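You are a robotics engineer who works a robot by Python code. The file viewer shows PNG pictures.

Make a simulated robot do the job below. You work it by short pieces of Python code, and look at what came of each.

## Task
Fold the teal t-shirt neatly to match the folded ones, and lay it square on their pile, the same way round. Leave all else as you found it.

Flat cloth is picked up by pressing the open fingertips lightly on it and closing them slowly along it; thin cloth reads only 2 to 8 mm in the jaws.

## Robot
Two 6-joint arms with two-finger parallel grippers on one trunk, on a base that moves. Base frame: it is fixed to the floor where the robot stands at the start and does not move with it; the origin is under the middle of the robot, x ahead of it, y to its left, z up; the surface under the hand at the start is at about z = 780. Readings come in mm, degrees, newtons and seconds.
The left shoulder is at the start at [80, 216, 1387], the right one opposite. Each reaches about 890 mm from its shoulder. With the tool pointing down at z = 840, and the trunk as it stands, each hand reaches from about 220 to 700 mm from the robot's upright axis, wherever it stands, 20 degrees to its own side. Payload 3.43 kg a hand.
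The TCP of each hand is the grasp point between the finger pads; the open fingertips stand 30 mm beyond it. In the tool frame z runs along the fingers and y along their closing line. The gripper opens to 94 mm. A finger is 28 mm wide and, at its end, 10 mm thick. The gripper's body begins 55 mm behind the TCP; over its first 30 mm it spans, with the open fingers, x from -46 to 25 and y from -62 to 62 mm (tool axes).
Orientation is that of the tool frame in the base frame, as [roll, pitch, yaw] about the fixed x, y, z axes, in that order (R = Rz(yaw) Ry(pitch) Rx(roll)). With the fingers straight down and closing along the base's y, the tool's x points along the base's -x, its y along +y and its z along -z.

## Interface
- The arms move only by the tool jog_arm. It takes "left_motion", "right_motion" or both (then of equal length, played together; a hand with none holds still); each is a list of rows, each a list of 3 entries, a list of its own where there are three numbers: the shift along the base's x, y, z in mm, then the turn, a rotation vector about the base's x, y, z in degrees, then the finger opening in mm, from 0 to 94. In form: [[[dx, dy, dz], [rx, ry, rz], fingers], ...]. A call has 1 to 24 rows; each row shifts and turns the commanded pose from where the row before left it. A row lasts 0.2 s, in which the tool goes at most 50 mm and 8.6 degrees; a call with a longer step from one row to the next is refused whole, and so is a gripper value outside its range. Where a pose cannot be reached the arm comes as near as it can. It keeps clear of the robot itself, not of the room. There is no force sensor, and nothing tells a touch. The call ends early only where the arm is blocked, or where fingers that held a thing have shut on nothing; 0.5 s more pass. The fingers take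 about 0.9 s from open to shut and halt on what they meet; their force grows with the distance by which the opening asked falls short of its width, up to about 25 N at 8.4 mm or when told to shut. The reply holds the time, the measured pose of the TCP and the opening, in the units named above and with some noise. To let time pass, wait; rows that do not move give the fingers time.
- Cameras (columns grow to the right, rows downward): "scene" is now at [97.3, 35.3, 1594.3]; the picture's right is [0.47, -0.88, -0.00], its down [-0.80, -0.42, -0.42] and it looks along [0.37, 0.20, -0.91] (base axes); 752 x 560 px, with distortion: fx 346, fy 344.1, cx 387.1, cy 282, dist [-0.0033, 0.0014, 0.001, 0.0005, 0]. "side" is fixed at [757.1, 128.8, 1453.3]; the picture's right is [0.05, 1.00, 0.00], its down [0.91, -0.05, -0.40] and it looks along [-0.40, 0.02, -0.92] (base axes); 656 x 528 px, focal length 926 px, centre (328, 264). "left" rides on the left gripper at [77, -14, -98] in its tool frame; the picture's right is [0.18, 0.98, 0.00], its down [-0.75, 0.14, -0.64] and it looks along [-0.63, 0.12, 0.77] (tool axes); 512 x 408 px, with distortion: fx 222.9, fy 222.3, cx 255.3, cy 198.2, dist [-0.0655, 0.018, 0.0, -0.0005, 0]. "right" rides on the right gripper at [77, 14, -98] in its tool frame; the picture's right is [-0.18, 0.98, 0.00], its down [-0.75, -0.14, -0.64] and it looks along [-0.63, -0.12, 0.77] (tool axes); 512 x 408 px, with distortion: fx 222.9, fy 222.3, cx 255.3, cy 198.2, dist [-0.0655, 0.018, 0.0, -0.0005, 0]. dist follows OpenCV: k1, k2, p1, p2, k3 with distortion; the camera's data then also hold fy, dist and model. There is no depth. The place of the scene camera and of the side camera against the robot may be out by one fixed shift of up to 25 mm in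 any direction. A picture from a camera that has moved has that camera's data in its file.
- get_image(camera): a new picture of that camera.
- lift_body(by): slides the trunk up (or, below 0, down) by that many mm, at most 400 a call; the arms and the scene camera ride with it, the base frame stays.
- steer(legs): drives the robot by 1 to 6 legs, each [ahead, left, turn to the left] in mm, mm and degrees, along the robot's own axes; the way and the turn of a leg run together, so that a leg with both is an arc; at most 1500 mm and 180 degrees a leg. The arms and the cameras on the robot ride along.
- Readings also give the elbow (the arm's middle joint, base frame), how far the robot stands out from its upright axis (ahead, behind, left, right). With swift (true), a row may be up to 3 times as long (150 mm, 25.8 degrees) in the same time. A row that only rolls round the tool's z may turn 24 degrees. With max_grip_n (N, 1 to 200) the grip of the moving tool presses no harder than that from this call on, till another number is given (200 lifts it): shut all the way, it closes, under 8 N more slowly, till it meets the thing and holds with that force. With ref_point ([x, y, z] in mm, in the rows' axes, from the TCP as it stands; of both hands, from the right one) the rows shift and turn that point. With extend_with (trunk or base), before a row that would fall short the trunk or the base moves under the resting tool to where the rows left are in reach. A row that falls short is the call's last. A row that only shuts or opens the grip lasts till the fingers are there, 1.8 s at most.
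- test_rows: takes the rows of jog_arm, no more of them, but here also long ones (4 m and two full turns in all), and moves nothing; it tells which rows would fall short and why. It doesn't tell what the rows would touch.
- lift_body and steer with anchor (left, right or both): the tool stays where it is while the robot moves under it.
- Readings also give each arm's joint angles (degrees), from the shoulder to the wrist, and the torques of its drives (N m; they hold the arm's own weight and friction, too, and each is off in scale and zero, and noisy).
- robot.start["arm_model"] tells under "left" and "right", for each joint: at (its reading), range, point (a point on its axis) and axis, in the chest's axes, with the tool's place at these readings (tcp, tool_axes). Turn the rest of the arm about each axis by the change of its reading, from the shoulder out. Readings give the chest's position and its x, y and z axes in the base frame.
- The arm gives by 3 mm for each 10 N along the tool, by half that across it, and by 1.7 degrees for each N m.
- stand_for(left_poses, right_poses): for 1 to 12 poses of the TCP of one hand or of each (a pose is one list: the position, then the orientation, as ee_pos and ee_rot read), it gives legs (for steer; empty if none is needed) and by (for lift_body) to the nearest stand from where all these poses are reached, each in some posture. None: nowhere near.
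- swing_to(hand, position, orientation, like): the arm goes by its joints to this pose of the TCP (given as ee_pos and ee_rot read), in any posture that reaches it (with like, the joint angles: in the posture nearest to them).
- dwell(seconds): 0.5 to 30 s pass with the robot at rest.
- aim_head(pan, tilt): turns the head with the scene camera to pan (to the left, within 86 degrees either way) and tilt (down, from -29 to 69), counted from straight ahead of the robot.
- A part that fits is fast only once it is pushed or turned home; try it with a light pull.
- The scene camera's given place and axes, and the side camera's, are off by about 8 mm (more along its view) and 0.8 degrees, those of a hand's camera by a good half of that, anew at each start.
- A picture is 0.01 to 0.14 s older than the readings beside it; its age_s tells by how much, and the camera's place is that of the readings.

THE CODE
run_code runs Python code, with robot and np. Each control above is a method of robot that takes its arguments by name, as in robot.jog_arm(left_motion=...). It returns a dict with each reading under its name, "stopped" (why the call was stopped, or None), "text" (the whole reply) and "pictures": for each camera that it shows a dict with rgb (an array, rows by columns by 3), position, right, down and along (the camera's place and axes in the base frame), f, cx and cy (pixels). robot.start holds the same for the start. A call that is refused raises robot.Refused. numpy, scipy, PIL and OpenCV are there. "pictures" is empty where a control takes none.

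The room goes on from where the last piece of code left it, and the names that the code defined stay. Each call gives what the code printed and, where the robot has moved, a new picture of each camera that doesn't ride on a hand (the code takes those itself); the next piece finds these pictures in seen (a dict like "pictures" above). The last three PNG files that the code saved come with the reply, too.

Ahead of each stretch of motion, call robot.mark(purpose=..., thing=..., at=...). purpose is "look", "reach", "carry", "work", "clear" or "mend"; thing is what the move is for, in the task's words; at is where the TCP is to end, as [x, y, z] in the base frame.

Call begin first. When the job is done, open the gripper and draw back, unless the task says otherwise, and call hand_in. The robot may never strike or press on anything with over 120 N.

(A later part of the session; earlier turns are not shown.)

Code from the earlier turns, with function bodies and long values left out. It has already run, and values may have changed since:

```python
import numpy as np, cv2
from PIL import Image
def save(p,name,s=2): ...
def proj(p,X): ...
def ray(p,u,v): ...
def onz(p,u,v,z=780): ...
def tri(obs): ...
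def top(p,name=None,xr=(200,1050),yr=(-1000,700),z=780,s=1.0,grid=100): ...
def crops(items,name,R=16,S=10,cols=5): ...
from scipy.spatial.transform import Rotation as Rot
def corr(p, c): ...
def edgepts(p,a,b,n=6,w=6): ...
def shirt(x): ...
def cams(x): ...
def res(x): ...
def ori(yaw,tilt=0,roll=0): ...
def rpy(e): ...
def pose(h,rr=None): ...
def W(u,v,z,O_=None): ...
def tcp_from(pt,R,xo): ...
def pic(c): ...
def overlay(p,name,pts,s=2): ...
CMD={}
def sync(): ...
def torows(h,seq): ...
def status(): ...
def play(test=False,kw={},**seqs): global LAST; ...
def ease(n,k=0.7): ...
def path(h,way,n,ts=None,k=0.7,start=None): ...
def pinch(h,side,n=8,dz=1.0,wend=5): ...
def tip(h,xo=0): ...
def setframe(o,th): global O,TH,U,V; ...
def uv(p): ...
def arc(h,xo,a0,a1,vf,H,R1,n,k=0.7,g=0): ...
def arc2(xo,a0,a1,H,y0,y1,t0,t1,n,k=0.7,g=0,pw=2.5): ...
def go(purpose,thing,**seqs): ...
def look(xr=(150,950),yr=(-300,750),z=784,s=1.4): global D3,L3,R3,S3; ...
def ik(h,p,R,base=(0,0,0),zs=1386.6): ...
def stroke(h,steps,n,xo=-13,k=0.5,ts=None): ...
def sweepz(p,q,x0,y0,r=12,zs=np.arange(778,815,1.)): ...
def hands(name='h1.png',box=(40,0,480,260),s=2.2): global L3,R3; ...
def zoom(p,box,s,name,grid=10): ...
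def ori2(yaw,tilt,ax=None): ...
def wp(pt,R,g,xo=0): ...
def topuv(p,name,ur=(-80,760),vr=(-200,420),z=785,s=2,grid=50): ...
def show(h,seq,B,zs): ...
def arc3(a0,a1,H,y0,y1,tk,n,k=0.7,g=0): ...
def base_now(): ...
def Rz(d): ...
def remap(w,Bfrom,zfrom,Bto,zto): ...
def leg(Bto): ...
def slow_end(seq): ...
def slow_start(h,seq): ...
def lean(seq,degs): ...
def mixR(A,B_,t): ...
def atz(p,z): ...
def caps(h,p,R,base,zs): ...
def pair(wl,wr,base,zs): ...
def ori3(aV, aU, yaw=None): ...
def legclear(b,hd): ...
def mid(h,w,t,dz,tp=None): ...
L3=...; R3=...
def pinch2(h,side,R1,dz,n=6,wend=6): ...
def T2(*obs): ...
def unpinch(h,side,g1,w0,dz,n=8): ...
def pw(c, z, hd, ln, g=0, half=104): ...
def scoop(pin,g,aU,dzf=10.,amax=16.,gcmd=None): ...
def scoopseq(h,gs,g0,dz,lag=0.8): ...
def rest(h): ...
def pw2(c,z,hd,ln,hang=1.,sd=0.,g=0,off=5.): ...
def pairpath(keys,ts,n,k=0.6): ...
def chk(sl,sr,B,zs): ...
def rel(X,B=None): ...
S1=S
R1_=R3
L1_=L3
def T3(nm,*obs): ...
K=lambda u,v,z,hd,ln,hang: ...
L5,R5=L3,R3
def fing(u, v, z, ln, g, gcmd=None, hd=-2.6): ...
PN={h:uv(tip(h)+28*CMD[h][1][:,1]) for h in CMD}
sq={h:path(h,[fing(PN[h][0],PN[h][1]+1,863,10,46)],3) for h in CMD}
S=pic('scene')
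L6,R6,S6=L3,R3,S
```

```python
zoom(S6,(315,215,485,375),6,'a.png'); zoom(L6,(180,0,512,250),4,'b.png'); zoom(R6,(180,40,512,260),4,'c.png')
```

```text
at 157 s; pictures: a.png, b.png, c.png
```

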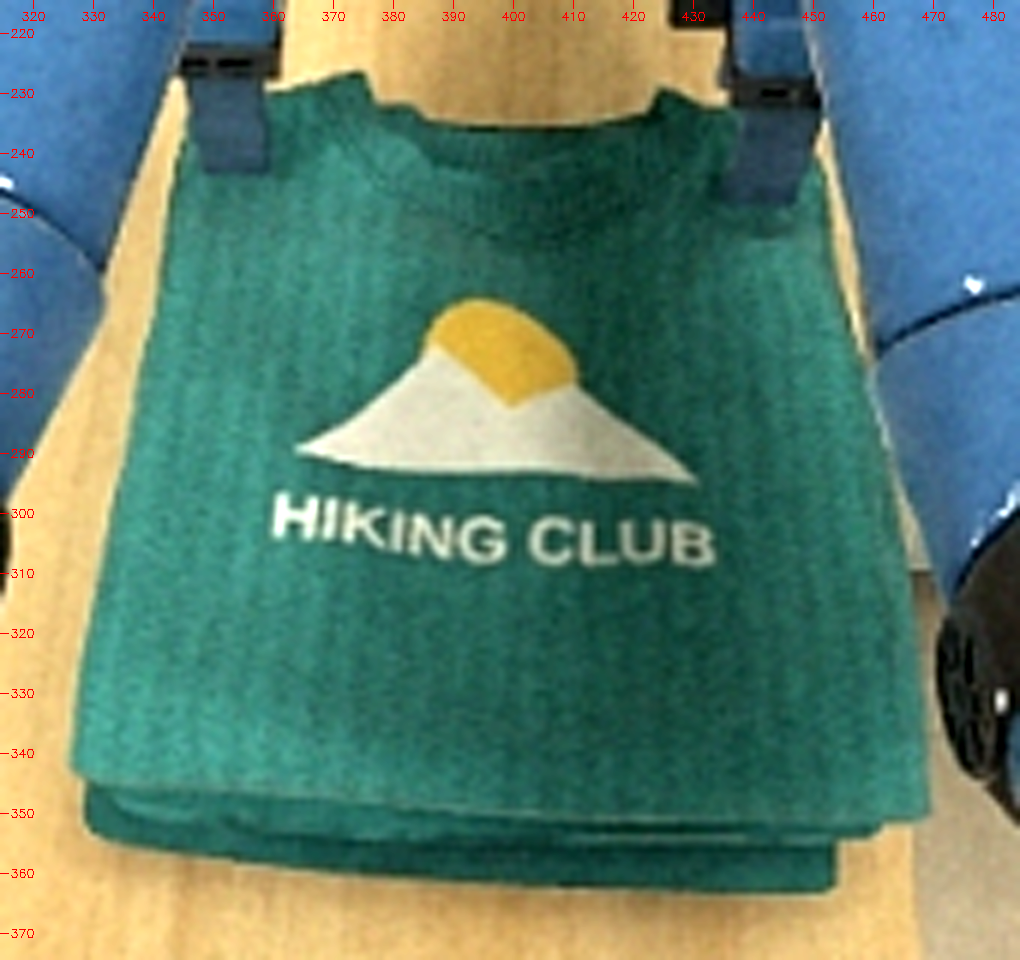

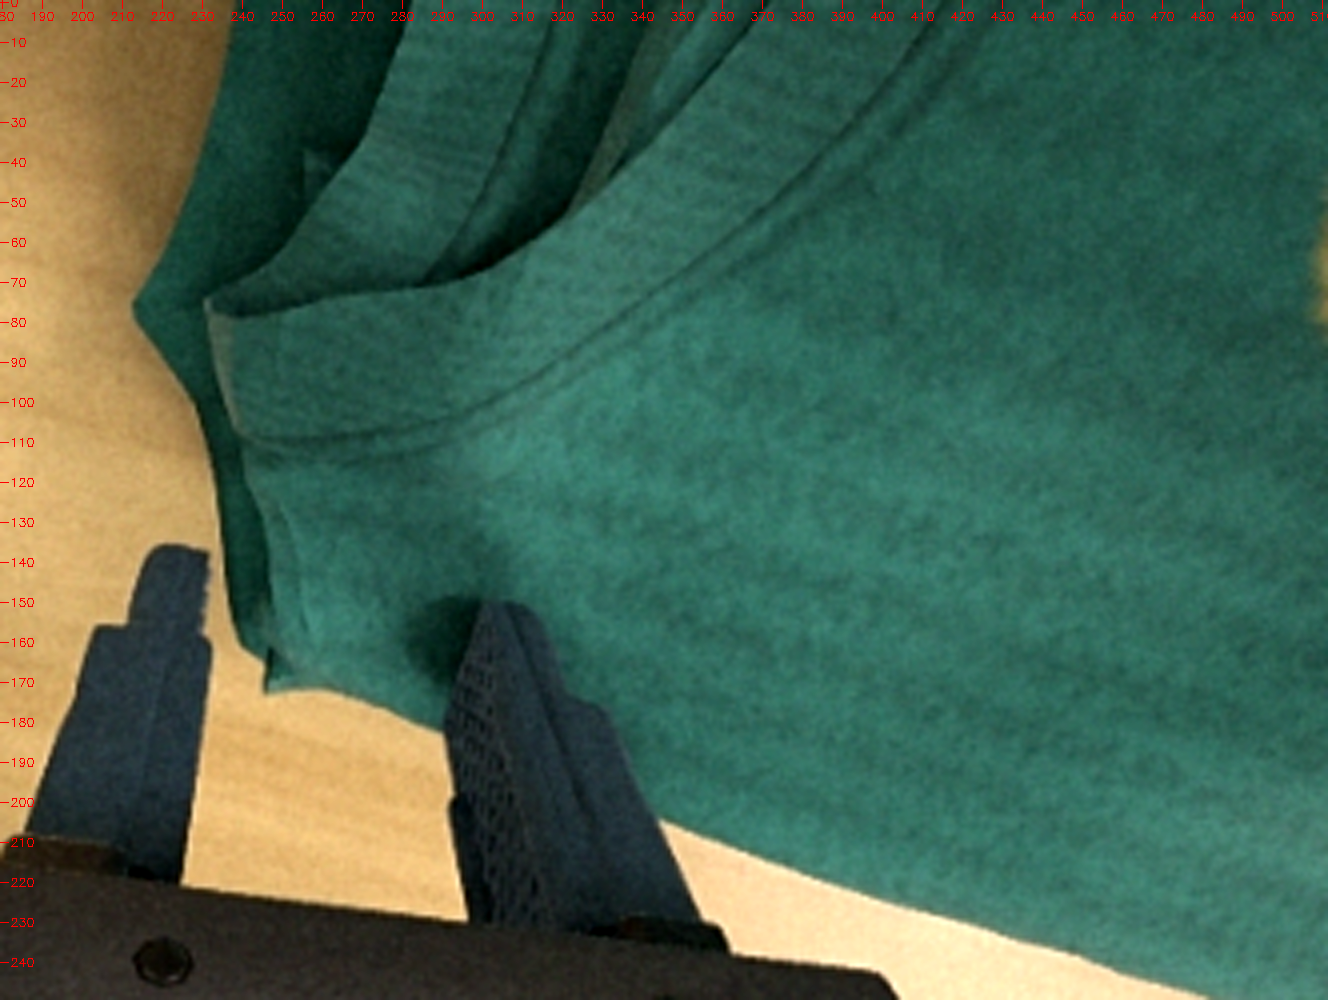

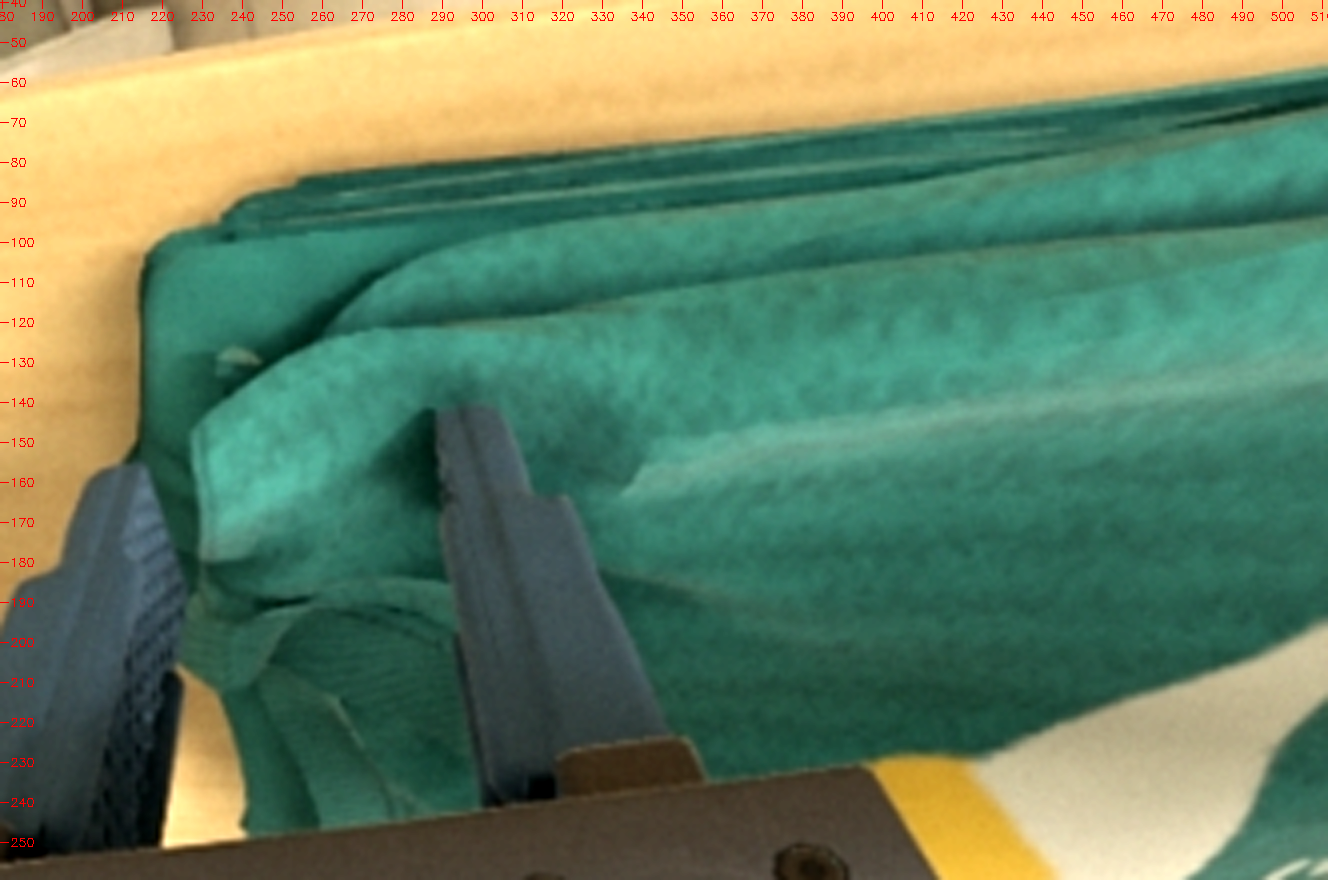

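```python
T2((S6,374.5,226.5),(L6,231,74.5)); T2((S6,425,229),(R6,236,212)); T2((S6,410.7,278),(R6,424,229))
Image.fromarray(cv2.resize(np.hstack([L6['rgb'],R6['rgb']]),None,fx=1.9,fy=1.9,interpolation=cv2.INTER_CUBIC)).save('a.png')
for z in (845,855,865): print(z,'R shoulder',uv(onz(R6,228,148,z)),'hem',uv(onz(R6,235,129,z-10)),'L shoulder',uv(onz(L6,246,172,z)))
```

```text
[ 60.8 335.  859.1] [array([0.1, 0. ]), array([-0.1,  0.4])]
[-66.2 316.1 872.7] [array([0.1, 0.3]), array([-0.7,  0.7])]
[-30.6 171.4 857.2] [array([0.2, 0.3]), array([-0.7,  0.8])]
845 R shoulder [-107.5  318.9  845. ] hem [-117.8  313.3  835. ] L shoulder [136.2 315.1 845. ]
855 R shoulder [-112.6  314.7  855. ] hem [-121.9  309.8  845. ] L shoulder [129.5 314.1 855. ]
865 R shoulder [-117.7  310.5  865. ] hem [-126.   306.2  855. ] L shoulder [122.8 313.1 865. ]
at 157 s; pictures: a.png
```

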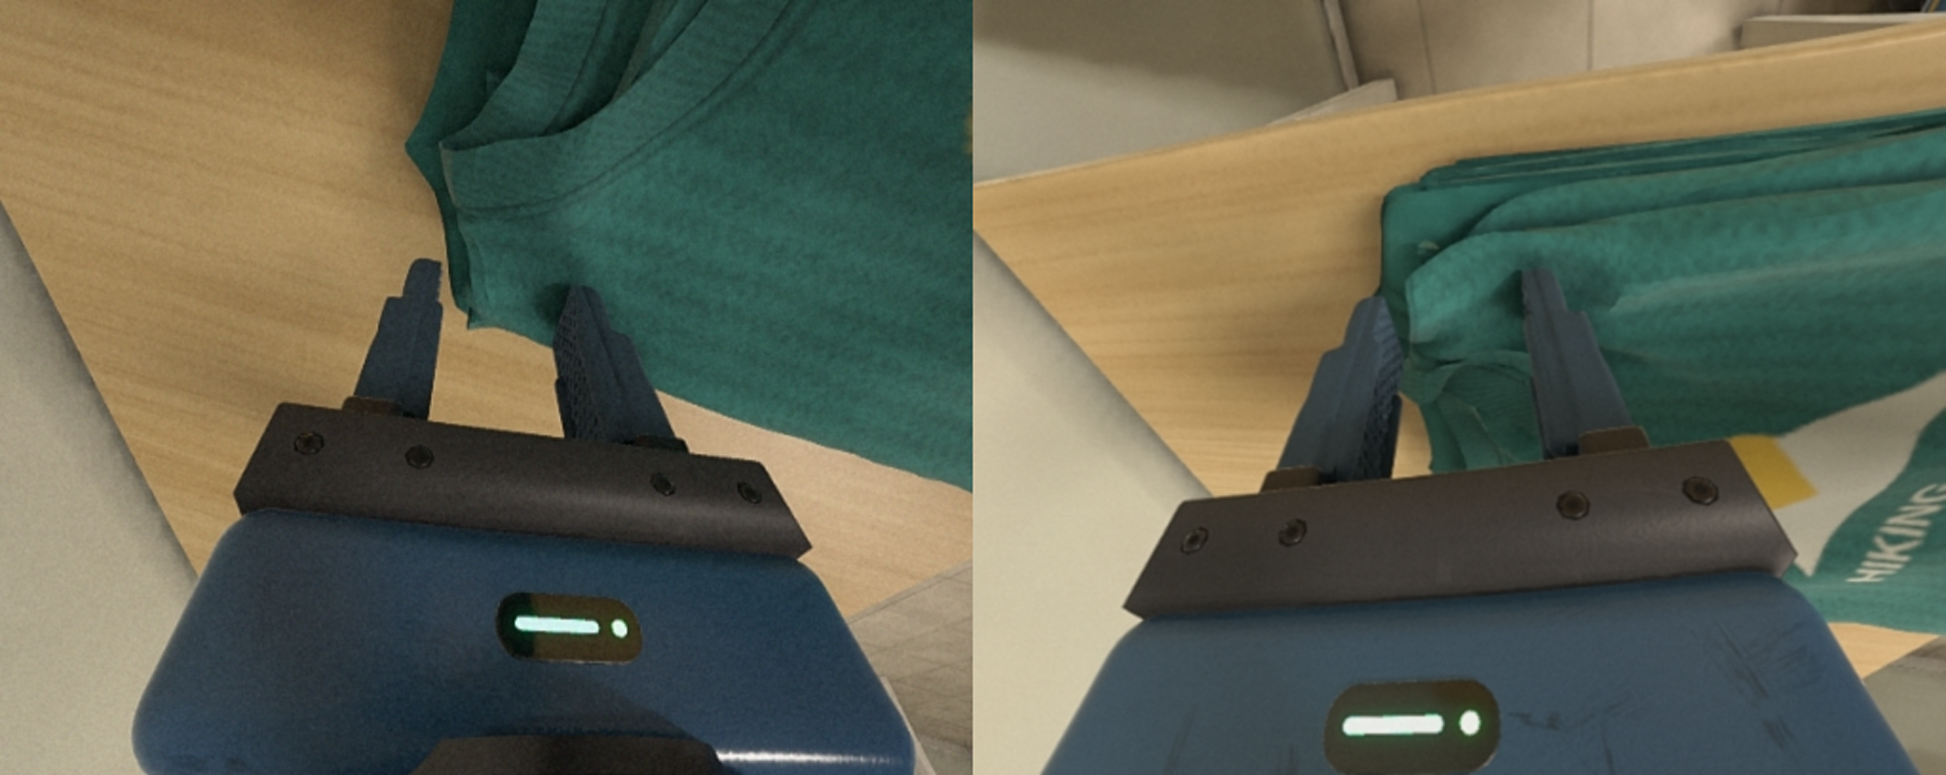

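```python
def avg(c,n=6):
    ps=[pic(c) for _ in range(n)]; q=dict(ps[-1]); q['rgb']=np.mean([p['rgb'].astype(float) for p in ps],0).astype(np.uint8); return q
Sa=avg('scene'); Ra=avg('right',4); La=avg('left',4)
zoom(Sa,(340,215,460,275),14,'a.png'); zoom(Ra,(200,115,340,255),7,'b.png')
```

```text
at 157 s; pictures: a.png, b.png
```

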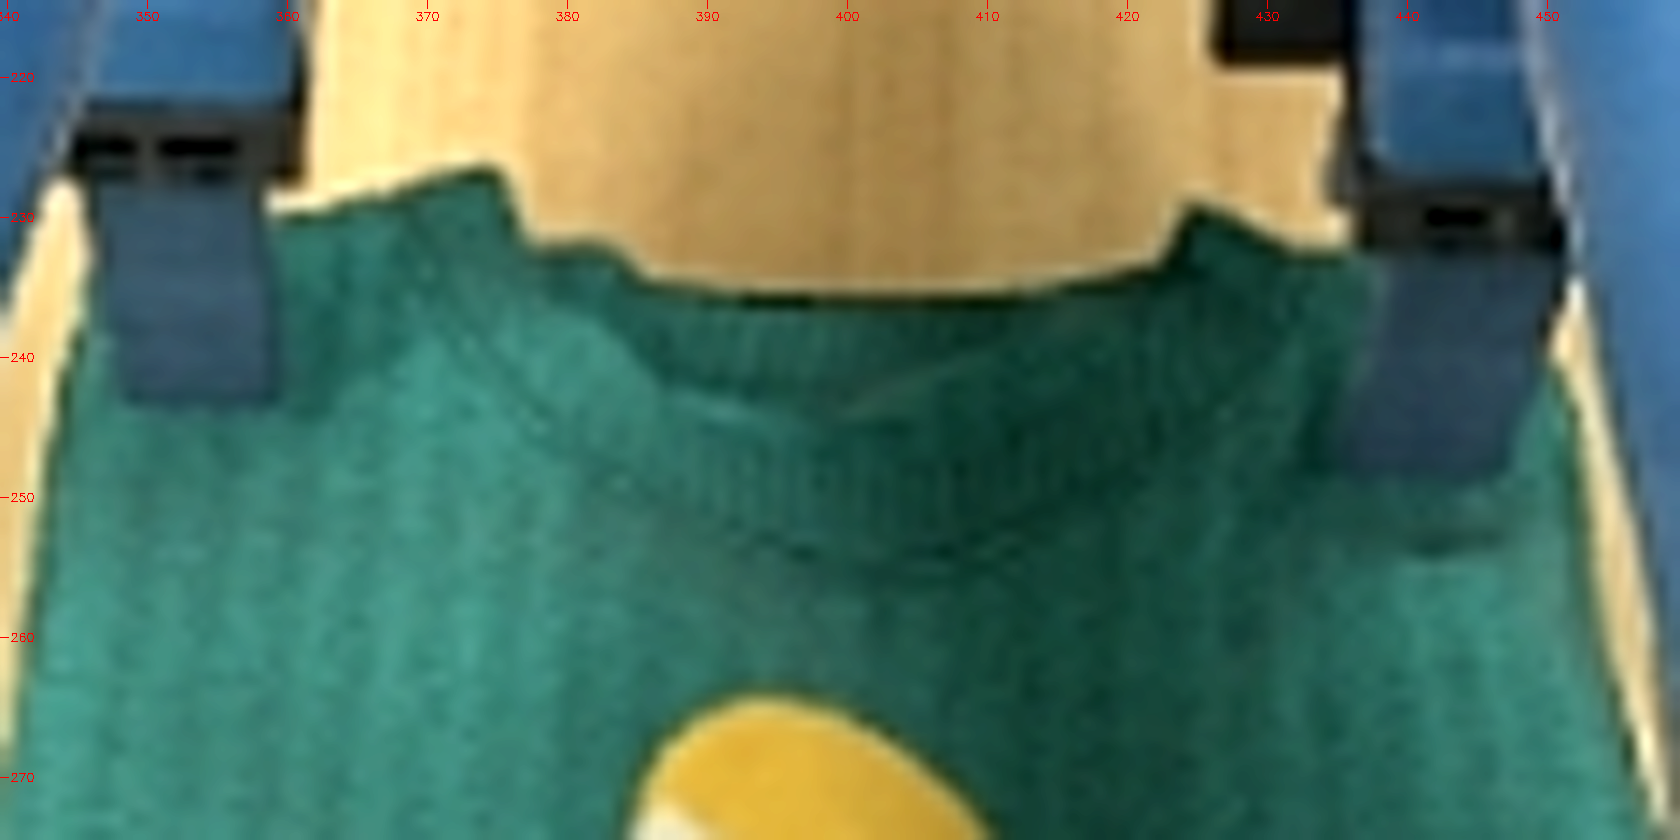

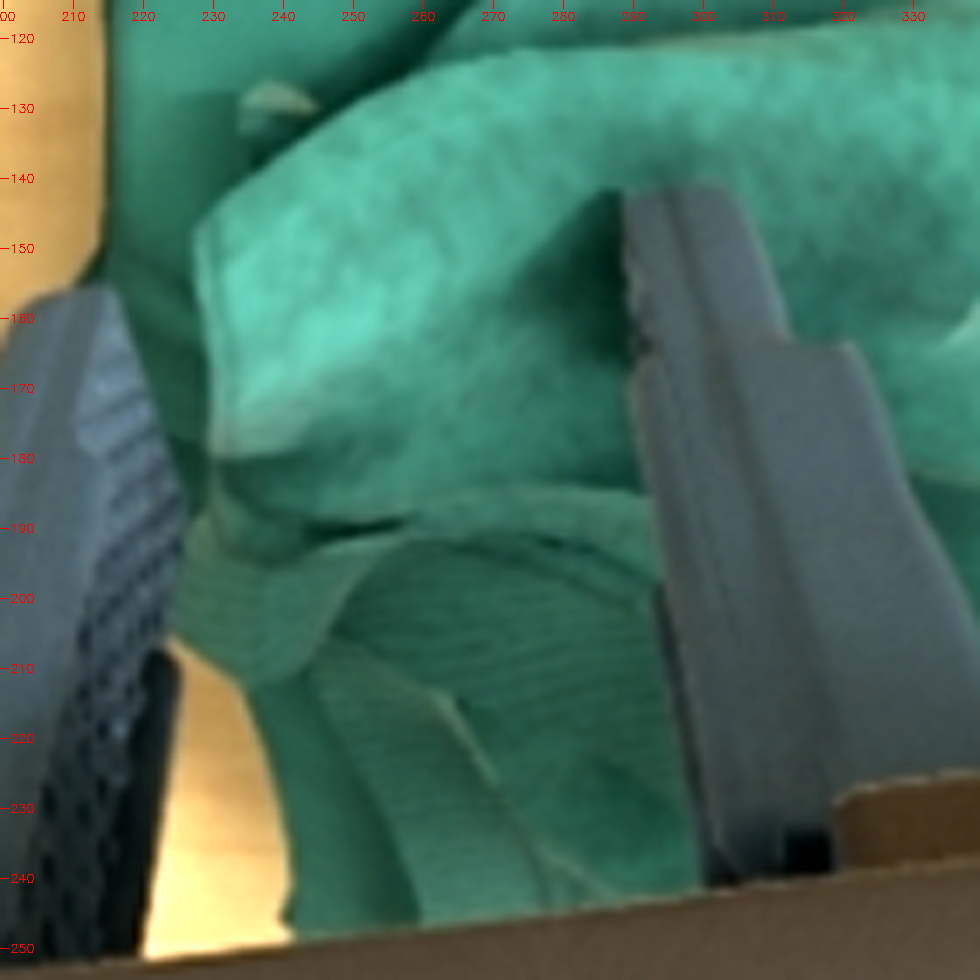

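```python
sl=path('left',[fing(108,281,856,11,46),fing(108,283,850,11,46),fing(109,283,850,11,46),fing(111,284,850,11,46),fing(112,283,862,12,46),fing(114,275,900,16,50)],12,ts=[0,.12,.24,.45,.66,.8,1],k=0.3)
sr=path('right',[fing(-99,279,857,11,46),fing(-99,282,850,11,46),fing(-106,283,850,11,46),fing(-114,284,850,11,46),fing(-115,283,862,12,46),fing(-116,275,900,16,50)],12,ts=[0,.12,.24,.45,.66,.8,1],k=0.3)
chk(sl,sr,*base_now())
go('work','teal t-shirt',left=sl,right=sr)
S=avg('scene',3); topuv(S,'a.png',ur=(-220,220),vr=(-120,400),z=852,s=2); hands(box=(100,0,420,260),s=3)
```

```text
[(22, 56, 89, 95, 656, 633), (20, 54, 88, 93, 658, 637), (17, 55, 87, 92, 661, 641), (17, 56, 86, 92, 661, 641), (17, 60, 86, 92, 661, 641), (17, 65, 86, 92, 661, 641), (16, 70, 86, 92, 662, 641), (18, 73, 87, 92, 660, 640), (23, 74, 88, 93, 655, 634), (32, 75, 90, 95, 646, 624), (44, 77, 93, 97, 634, 613), (54, 77, 95, 99, 624, 602)]
rows [(12, 16, np.float64(1.5)), (12, 16, np.float64(1.5))]
left [ 606.2 -626.5  937. ] err [-0.8 -0.6 -0.1] rot [0.  0.1 0. ] w 49.9 tq [-0.1, 22.19, 0.01, 6.42, -0.05, 0.37, 0.03]
right [ 592.2 -855.7  936.4] err [-0.8 -0.2 -0.7] rot [-0.2 -0.2 -0.2] w 49.9 tq [-0.02, 20.61, 0.85, 7.22, -0.07, 0.25, 0.11]
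t 159.5 stopped None chest [-125.2, -686.2, 1260.4] [-123.9, -686.2, -1.3]
at 159 s; pictures: scene, side, a.png, h1.png
```

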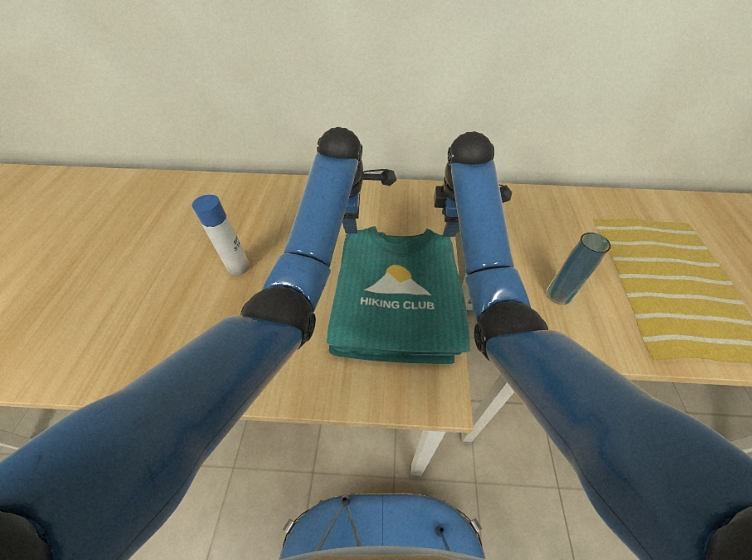

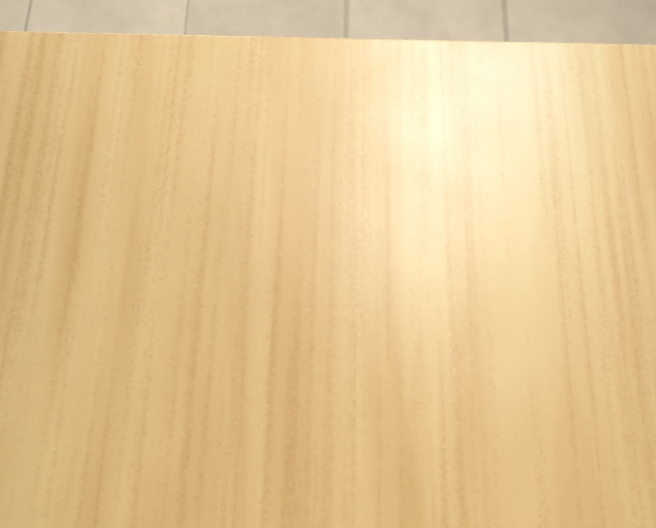

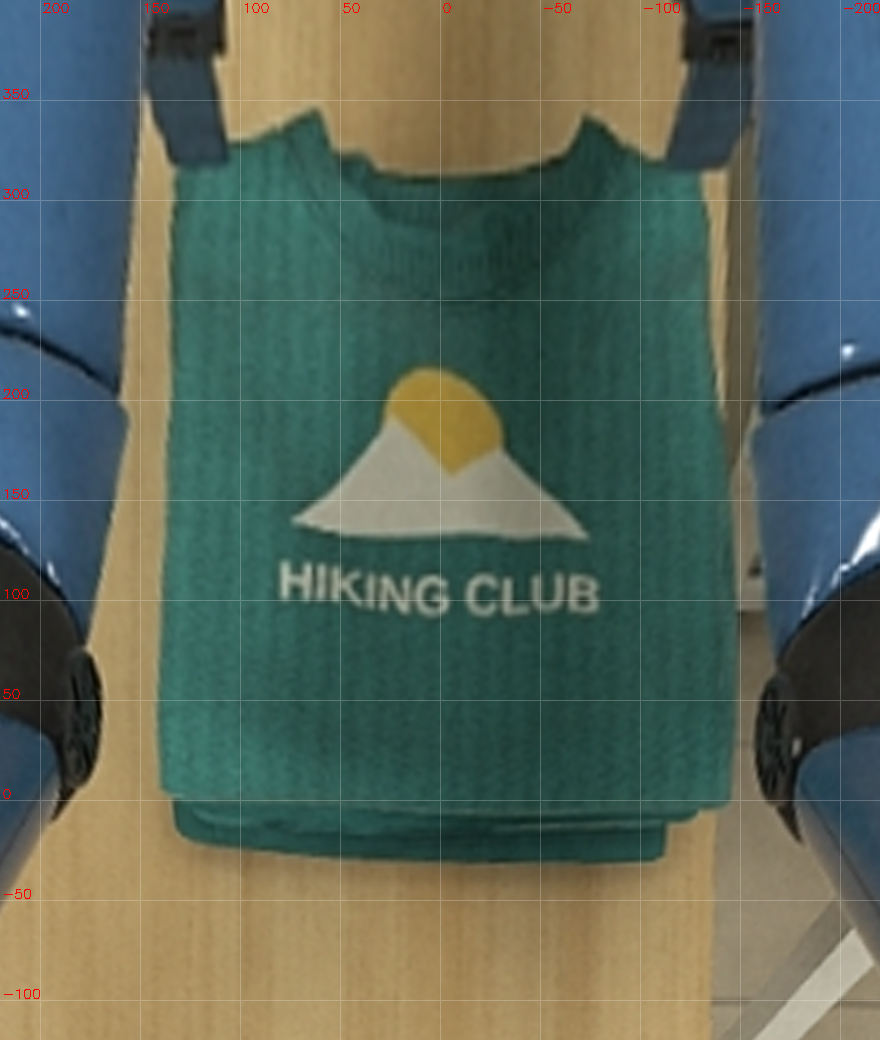

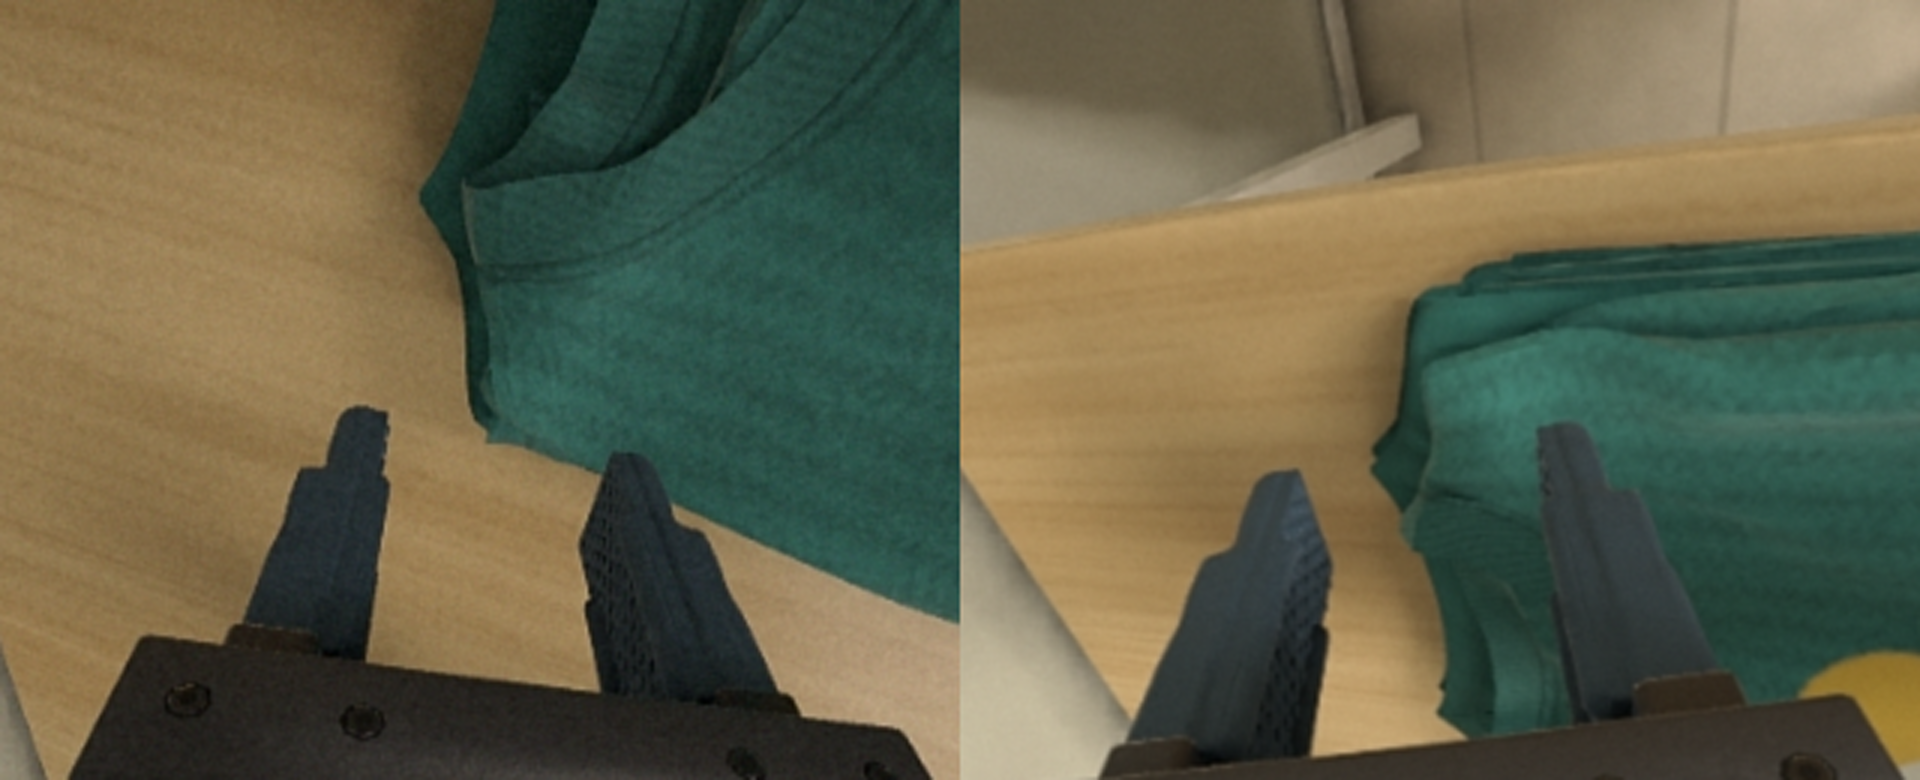

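```python
sl=path('left',[fing(125,215,955,29,75),fing(145,120,1000,42,94)],10,k=0.6)
sr=path('right',[fing(-127,215,955,29,75),fing(-140,120,1000,42,94)],10,k=0.6)
chk(sl,sr,*base_now()); B,zs=base_now(); print(ik('left',*sl[-1][:2],B,zs),ik('right',*sr[-1][:2],B,zs))
if go('clear','teal t-shirt',left=sl,right=sr):
    S=avg('scene',4); topuv(S,'a.png',ur=(-220,220),vr=(-120,400),z=852,s=2); hands(box=(0,0,512,300),s=1.9); zoom(S,(310,205,490,385),5,'b.png')
```

```text
[(52, 80, 97, 100, 610, 589), (44, 84, 99, 102, 590, 568), (36, 90, 101, 104, 563, 542), (32, 96, 103, 105, 532, 511), (24, 103, 105, 107, 500, 478), (16, 110, 107, 109, 468, 446), (12, 117, 108, 110, 437, 416), (8, 124, 109, 111, 411, 389), (4, 129, 110, 112, 389, 368), (4, 132, 110, 112, 375, 354)]
{'D': 375, 'yaw': -15, 'wp': 110, 'j5': 10, 'j7': -97, 'E': array([ 139., -526.,  948.]), 'W': array([ 315., -579., 1209.]), 'ok': True} {'D': 354, 'yaw': 8, 'wp': 112, 'j5': -7, 'j7': -86, 'E': array([ 125., -883.,  941.]), 'W': array([ 298., -864., 1209.]), 'ok': True}
rows [(10, 26, np.float64(3.7)), (10, 26, np.float64(3.7))]
left [ 450.8 -585.1 1057.1] err [-1.4  0.3  0. ] rot [-0.1 -0.3  0.1] w 92.0 tq [-0.69, 14.7, 0.07, 4.64, -0.15, 0.94, 0.1]
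right [ 433.5 -869.7 1056.9] err [-1.3  0.2 -0.2] rot [-0.1 -0.1 -0.1] w 92.4 tq [0.84, 12.71, 0.07, 4.77, 0.08, 0.65, 0.16]
t 161.9 stopped None chest [-125.3, -686.0, 1260.4] [-123.9, -686.2, -1.3]
at 162 s; pictures: scene, side, a.png, h1.png, b.png
```

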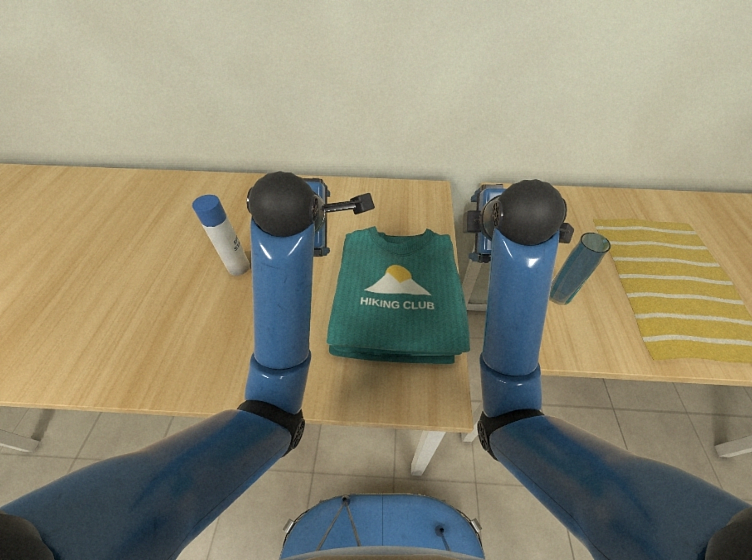

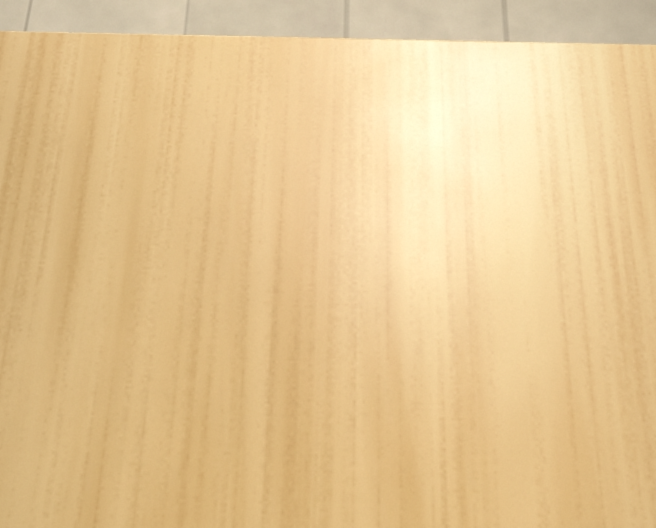

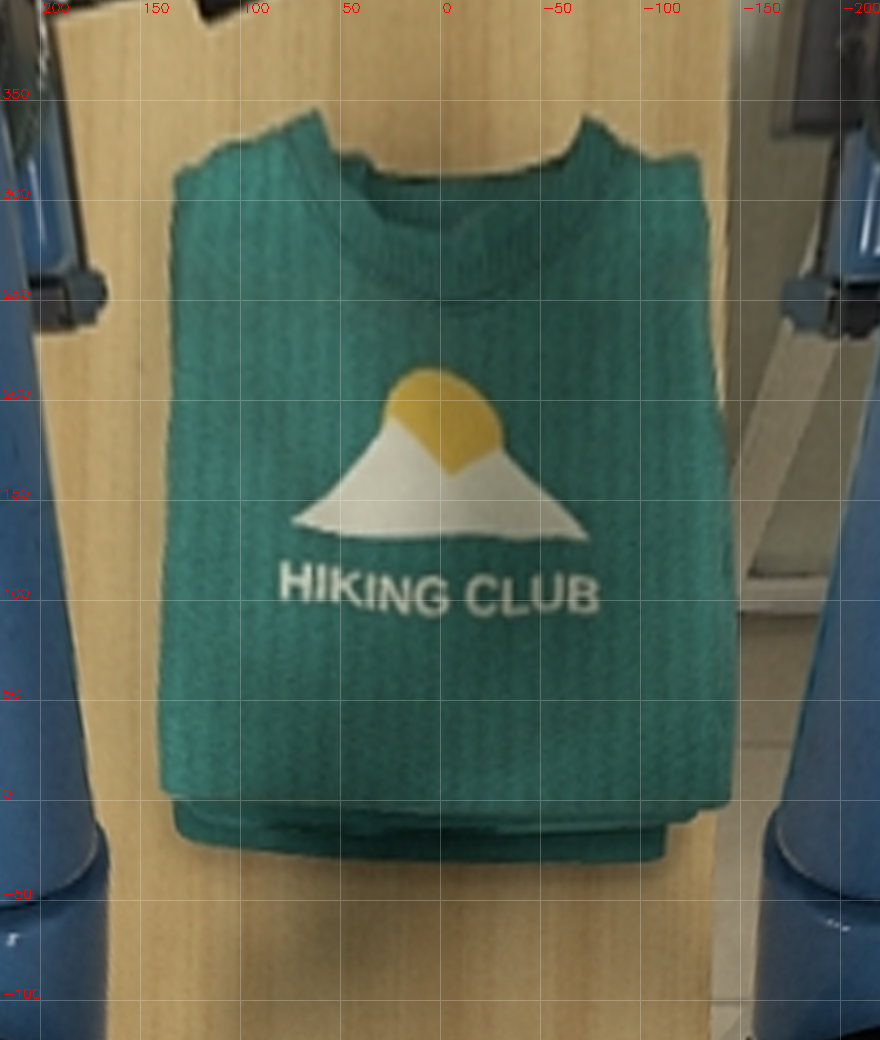

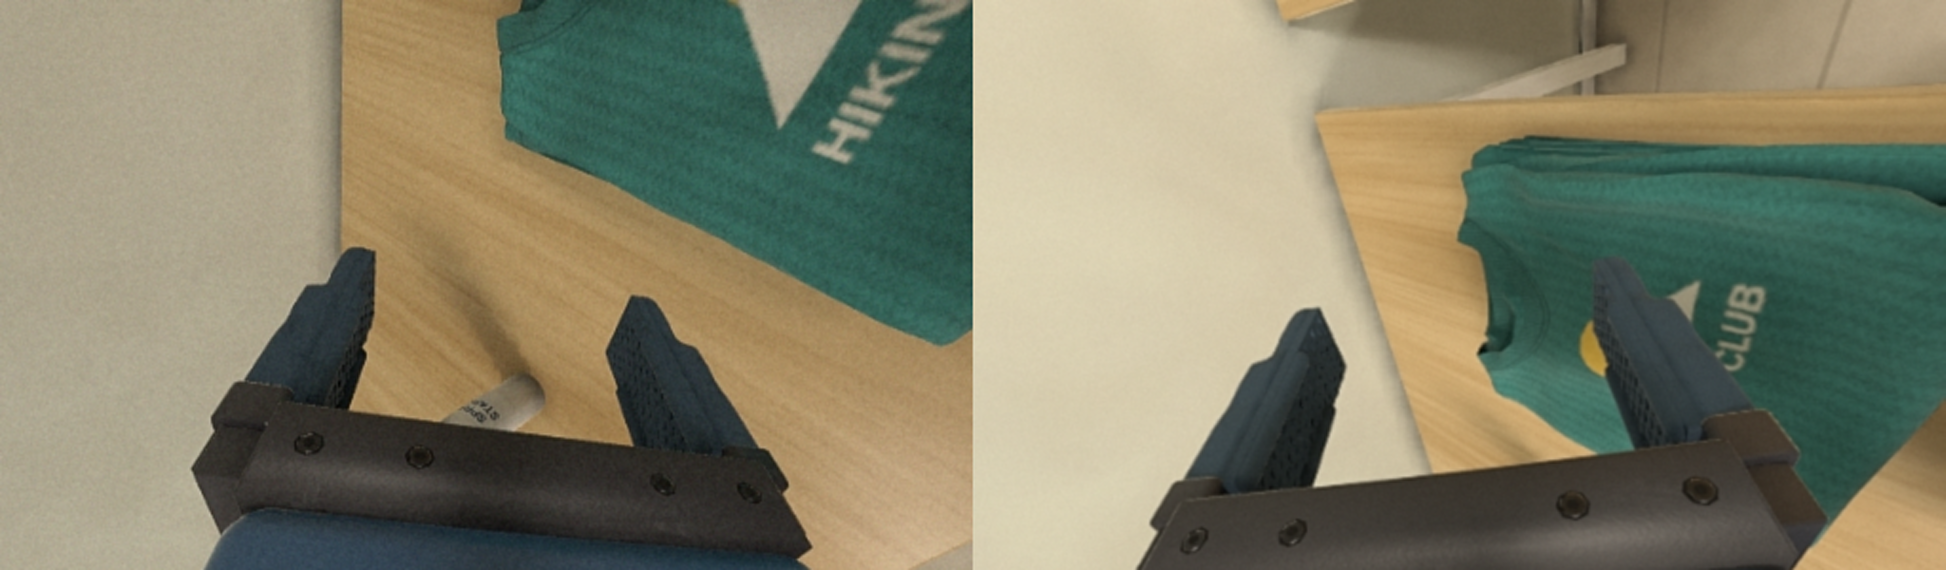

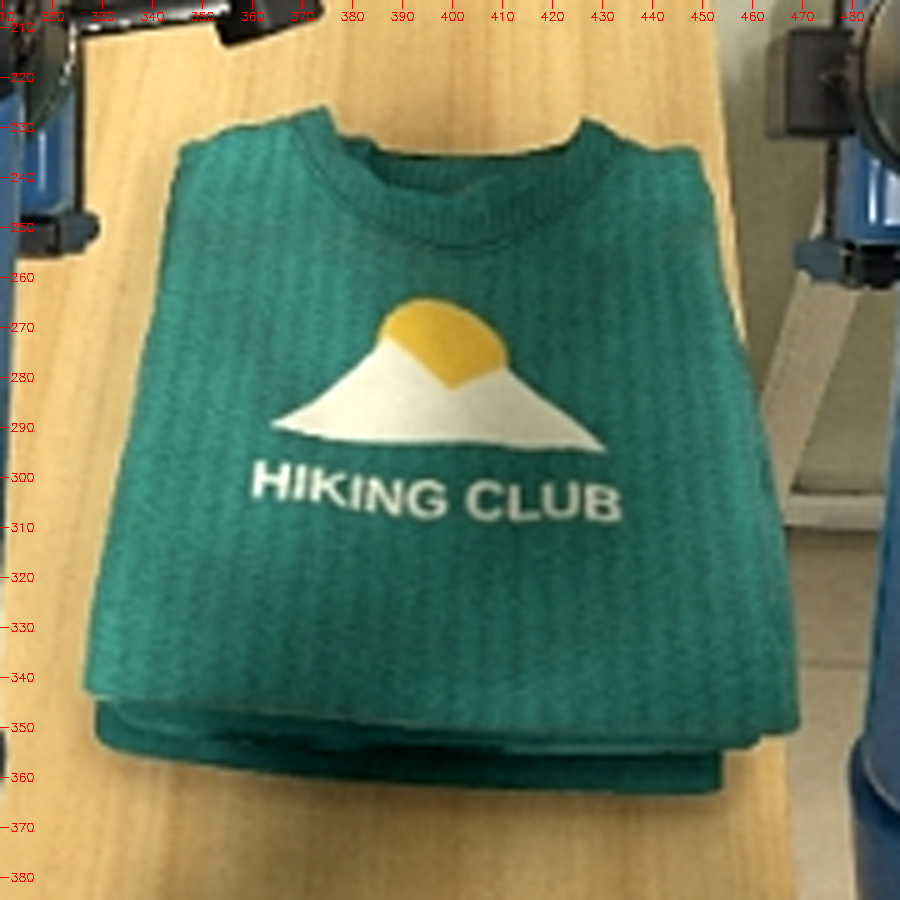

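```python
La=avg('left',4); Ra=avg('right',4); Sa=S
zoom(La,(250,0,512,200),5,'a.png'); zoom(Ra,(240,50,512,300),5,'b.png')
print('can base',onz(Sa,238,268,780))
```

```text
can base [ 578.  -324.9  780. ]
at 162 s; pictures: a.png, b.png
```

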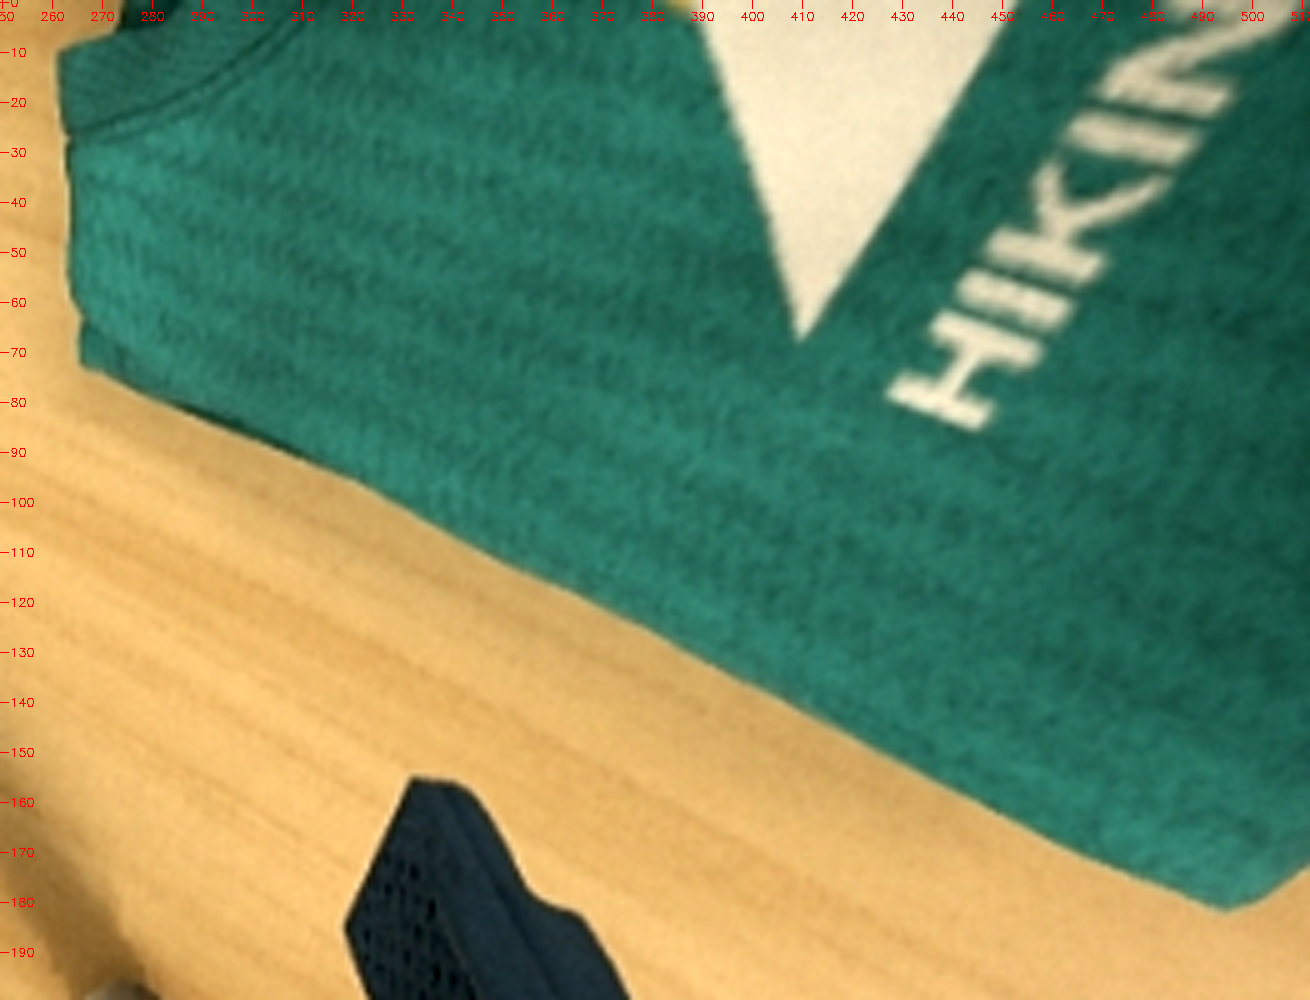

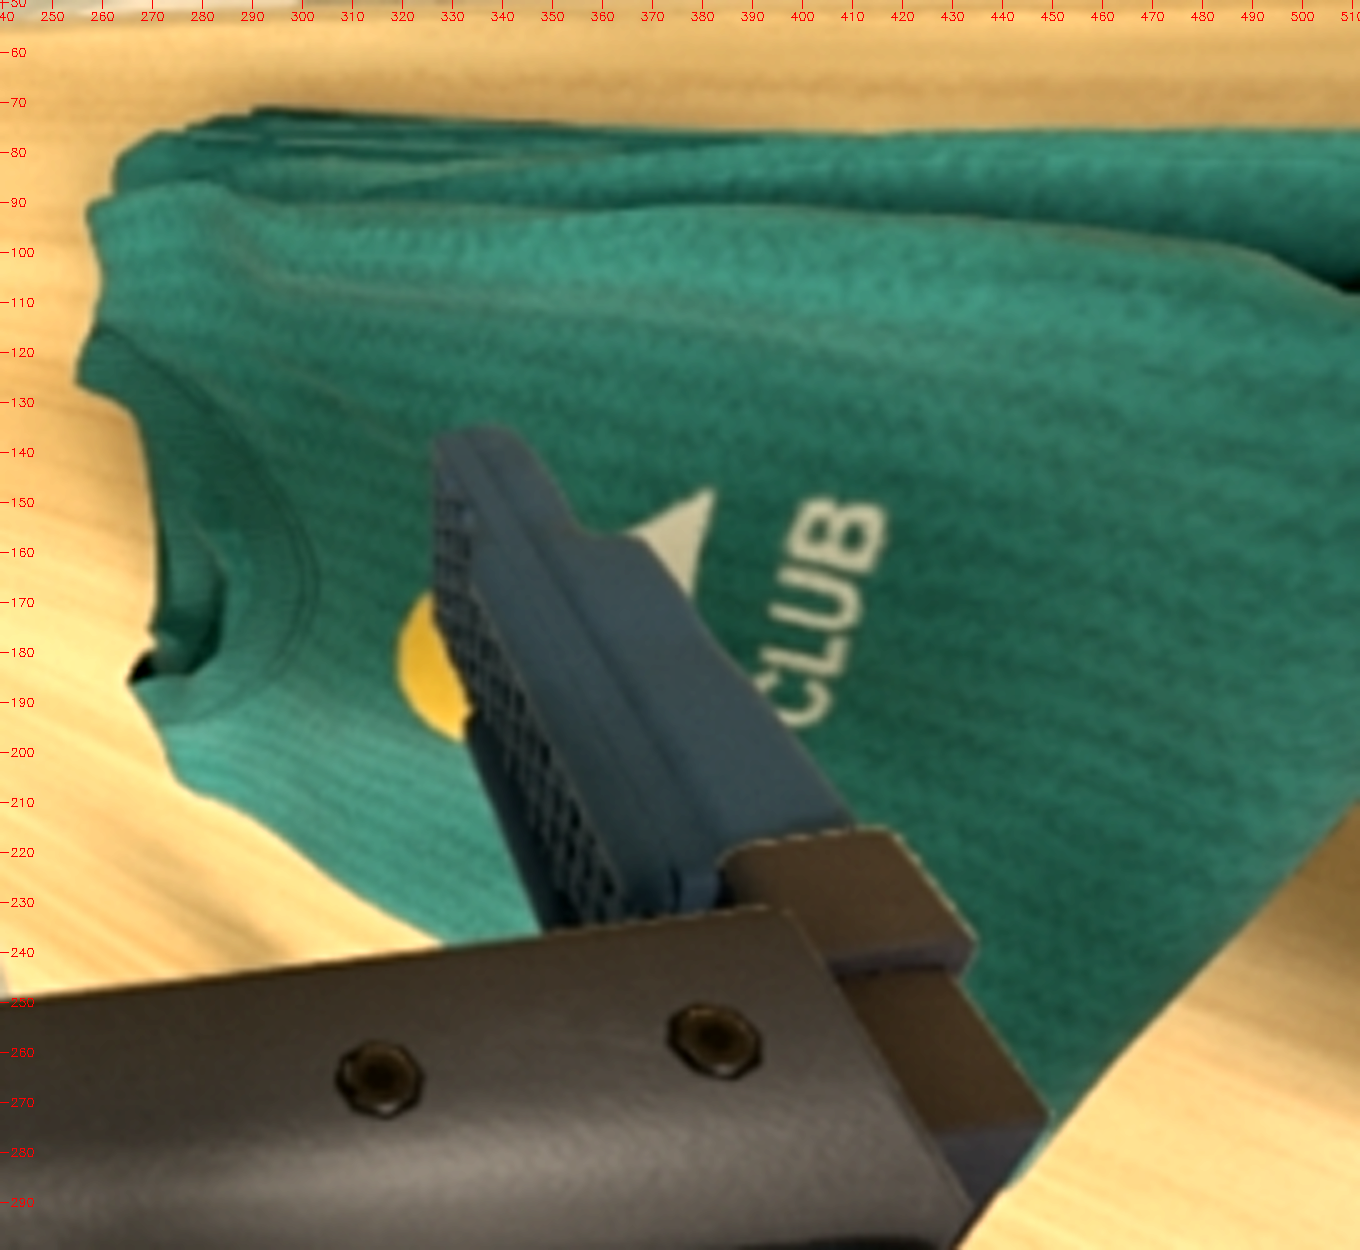

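```python
for nm,o in {'print L':[(Sa,363.5,289.3),(La,409.7,68.5)],'print R':[(Sa,431,294.7),(Ra,382.3,147)],'H low':[(Sa,360,303.5),(La,445.5,85.5)],'B low':[(Sa,433.5,308.5),(Ra,416.5,150.5)],
 'collar L':[(Sa,374.7,225.5),(La,260.7,10),(Ra,265,186)],'collar R':[(Sa,426.5,228),(Ra,254.7,126)],'shoulder R':[(Sa,448.5,234.3),(Ra,257,90.5)],'shoulder L':[(Sa,345.7,234.5),(La,265.5,72)],'fold L':[(Sa,326.7,342),(La,495,181.5)]}.items():
    print(nm,end=' '); T2(*o)
```

```text
print L [ 74.4 130.5 864.7] [array([-0.3, -0. ]), array([ 0.3, -0.7])]
print R [-73.8 126.4 858.6] [array([-0. , -0.1]), array([ 0.1, -0.1])]
H low [ 78.9  94.6 862.3] [array([-0.1, -0. ]), array([ 0.1, -0.2])]
B low [-77.5  91.2 857.8] [array([-0.1, -0.1]), array([ 0.3, -0.2])]
collar L [ 60.7 333.1 865.1] [array([-0.1, -0.2]), array([0.9, 0. ]), array([-0.3, -0. ])]
collar R [-71.  329.9 864.4] [array([-0. , -0.1]), array([ 0.1, -0. ])]
shoulder R [-127.2  319.5  855. ] [array([-0. , -0.2]), array([ 0.3, -0.1])]
shoulder L [137.6 332.4 830.2] [array([-0.2, -0.1]), array([ 0.2, -0.3])]
fold L [139.4   6.6 851.6] [array([-0.2, -0.1]), array([ 0.4, -0.4])]
at 162 s; pictures: none, as the robot has not moved
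```

Request:
hand_in()

```text
Handed in.
```

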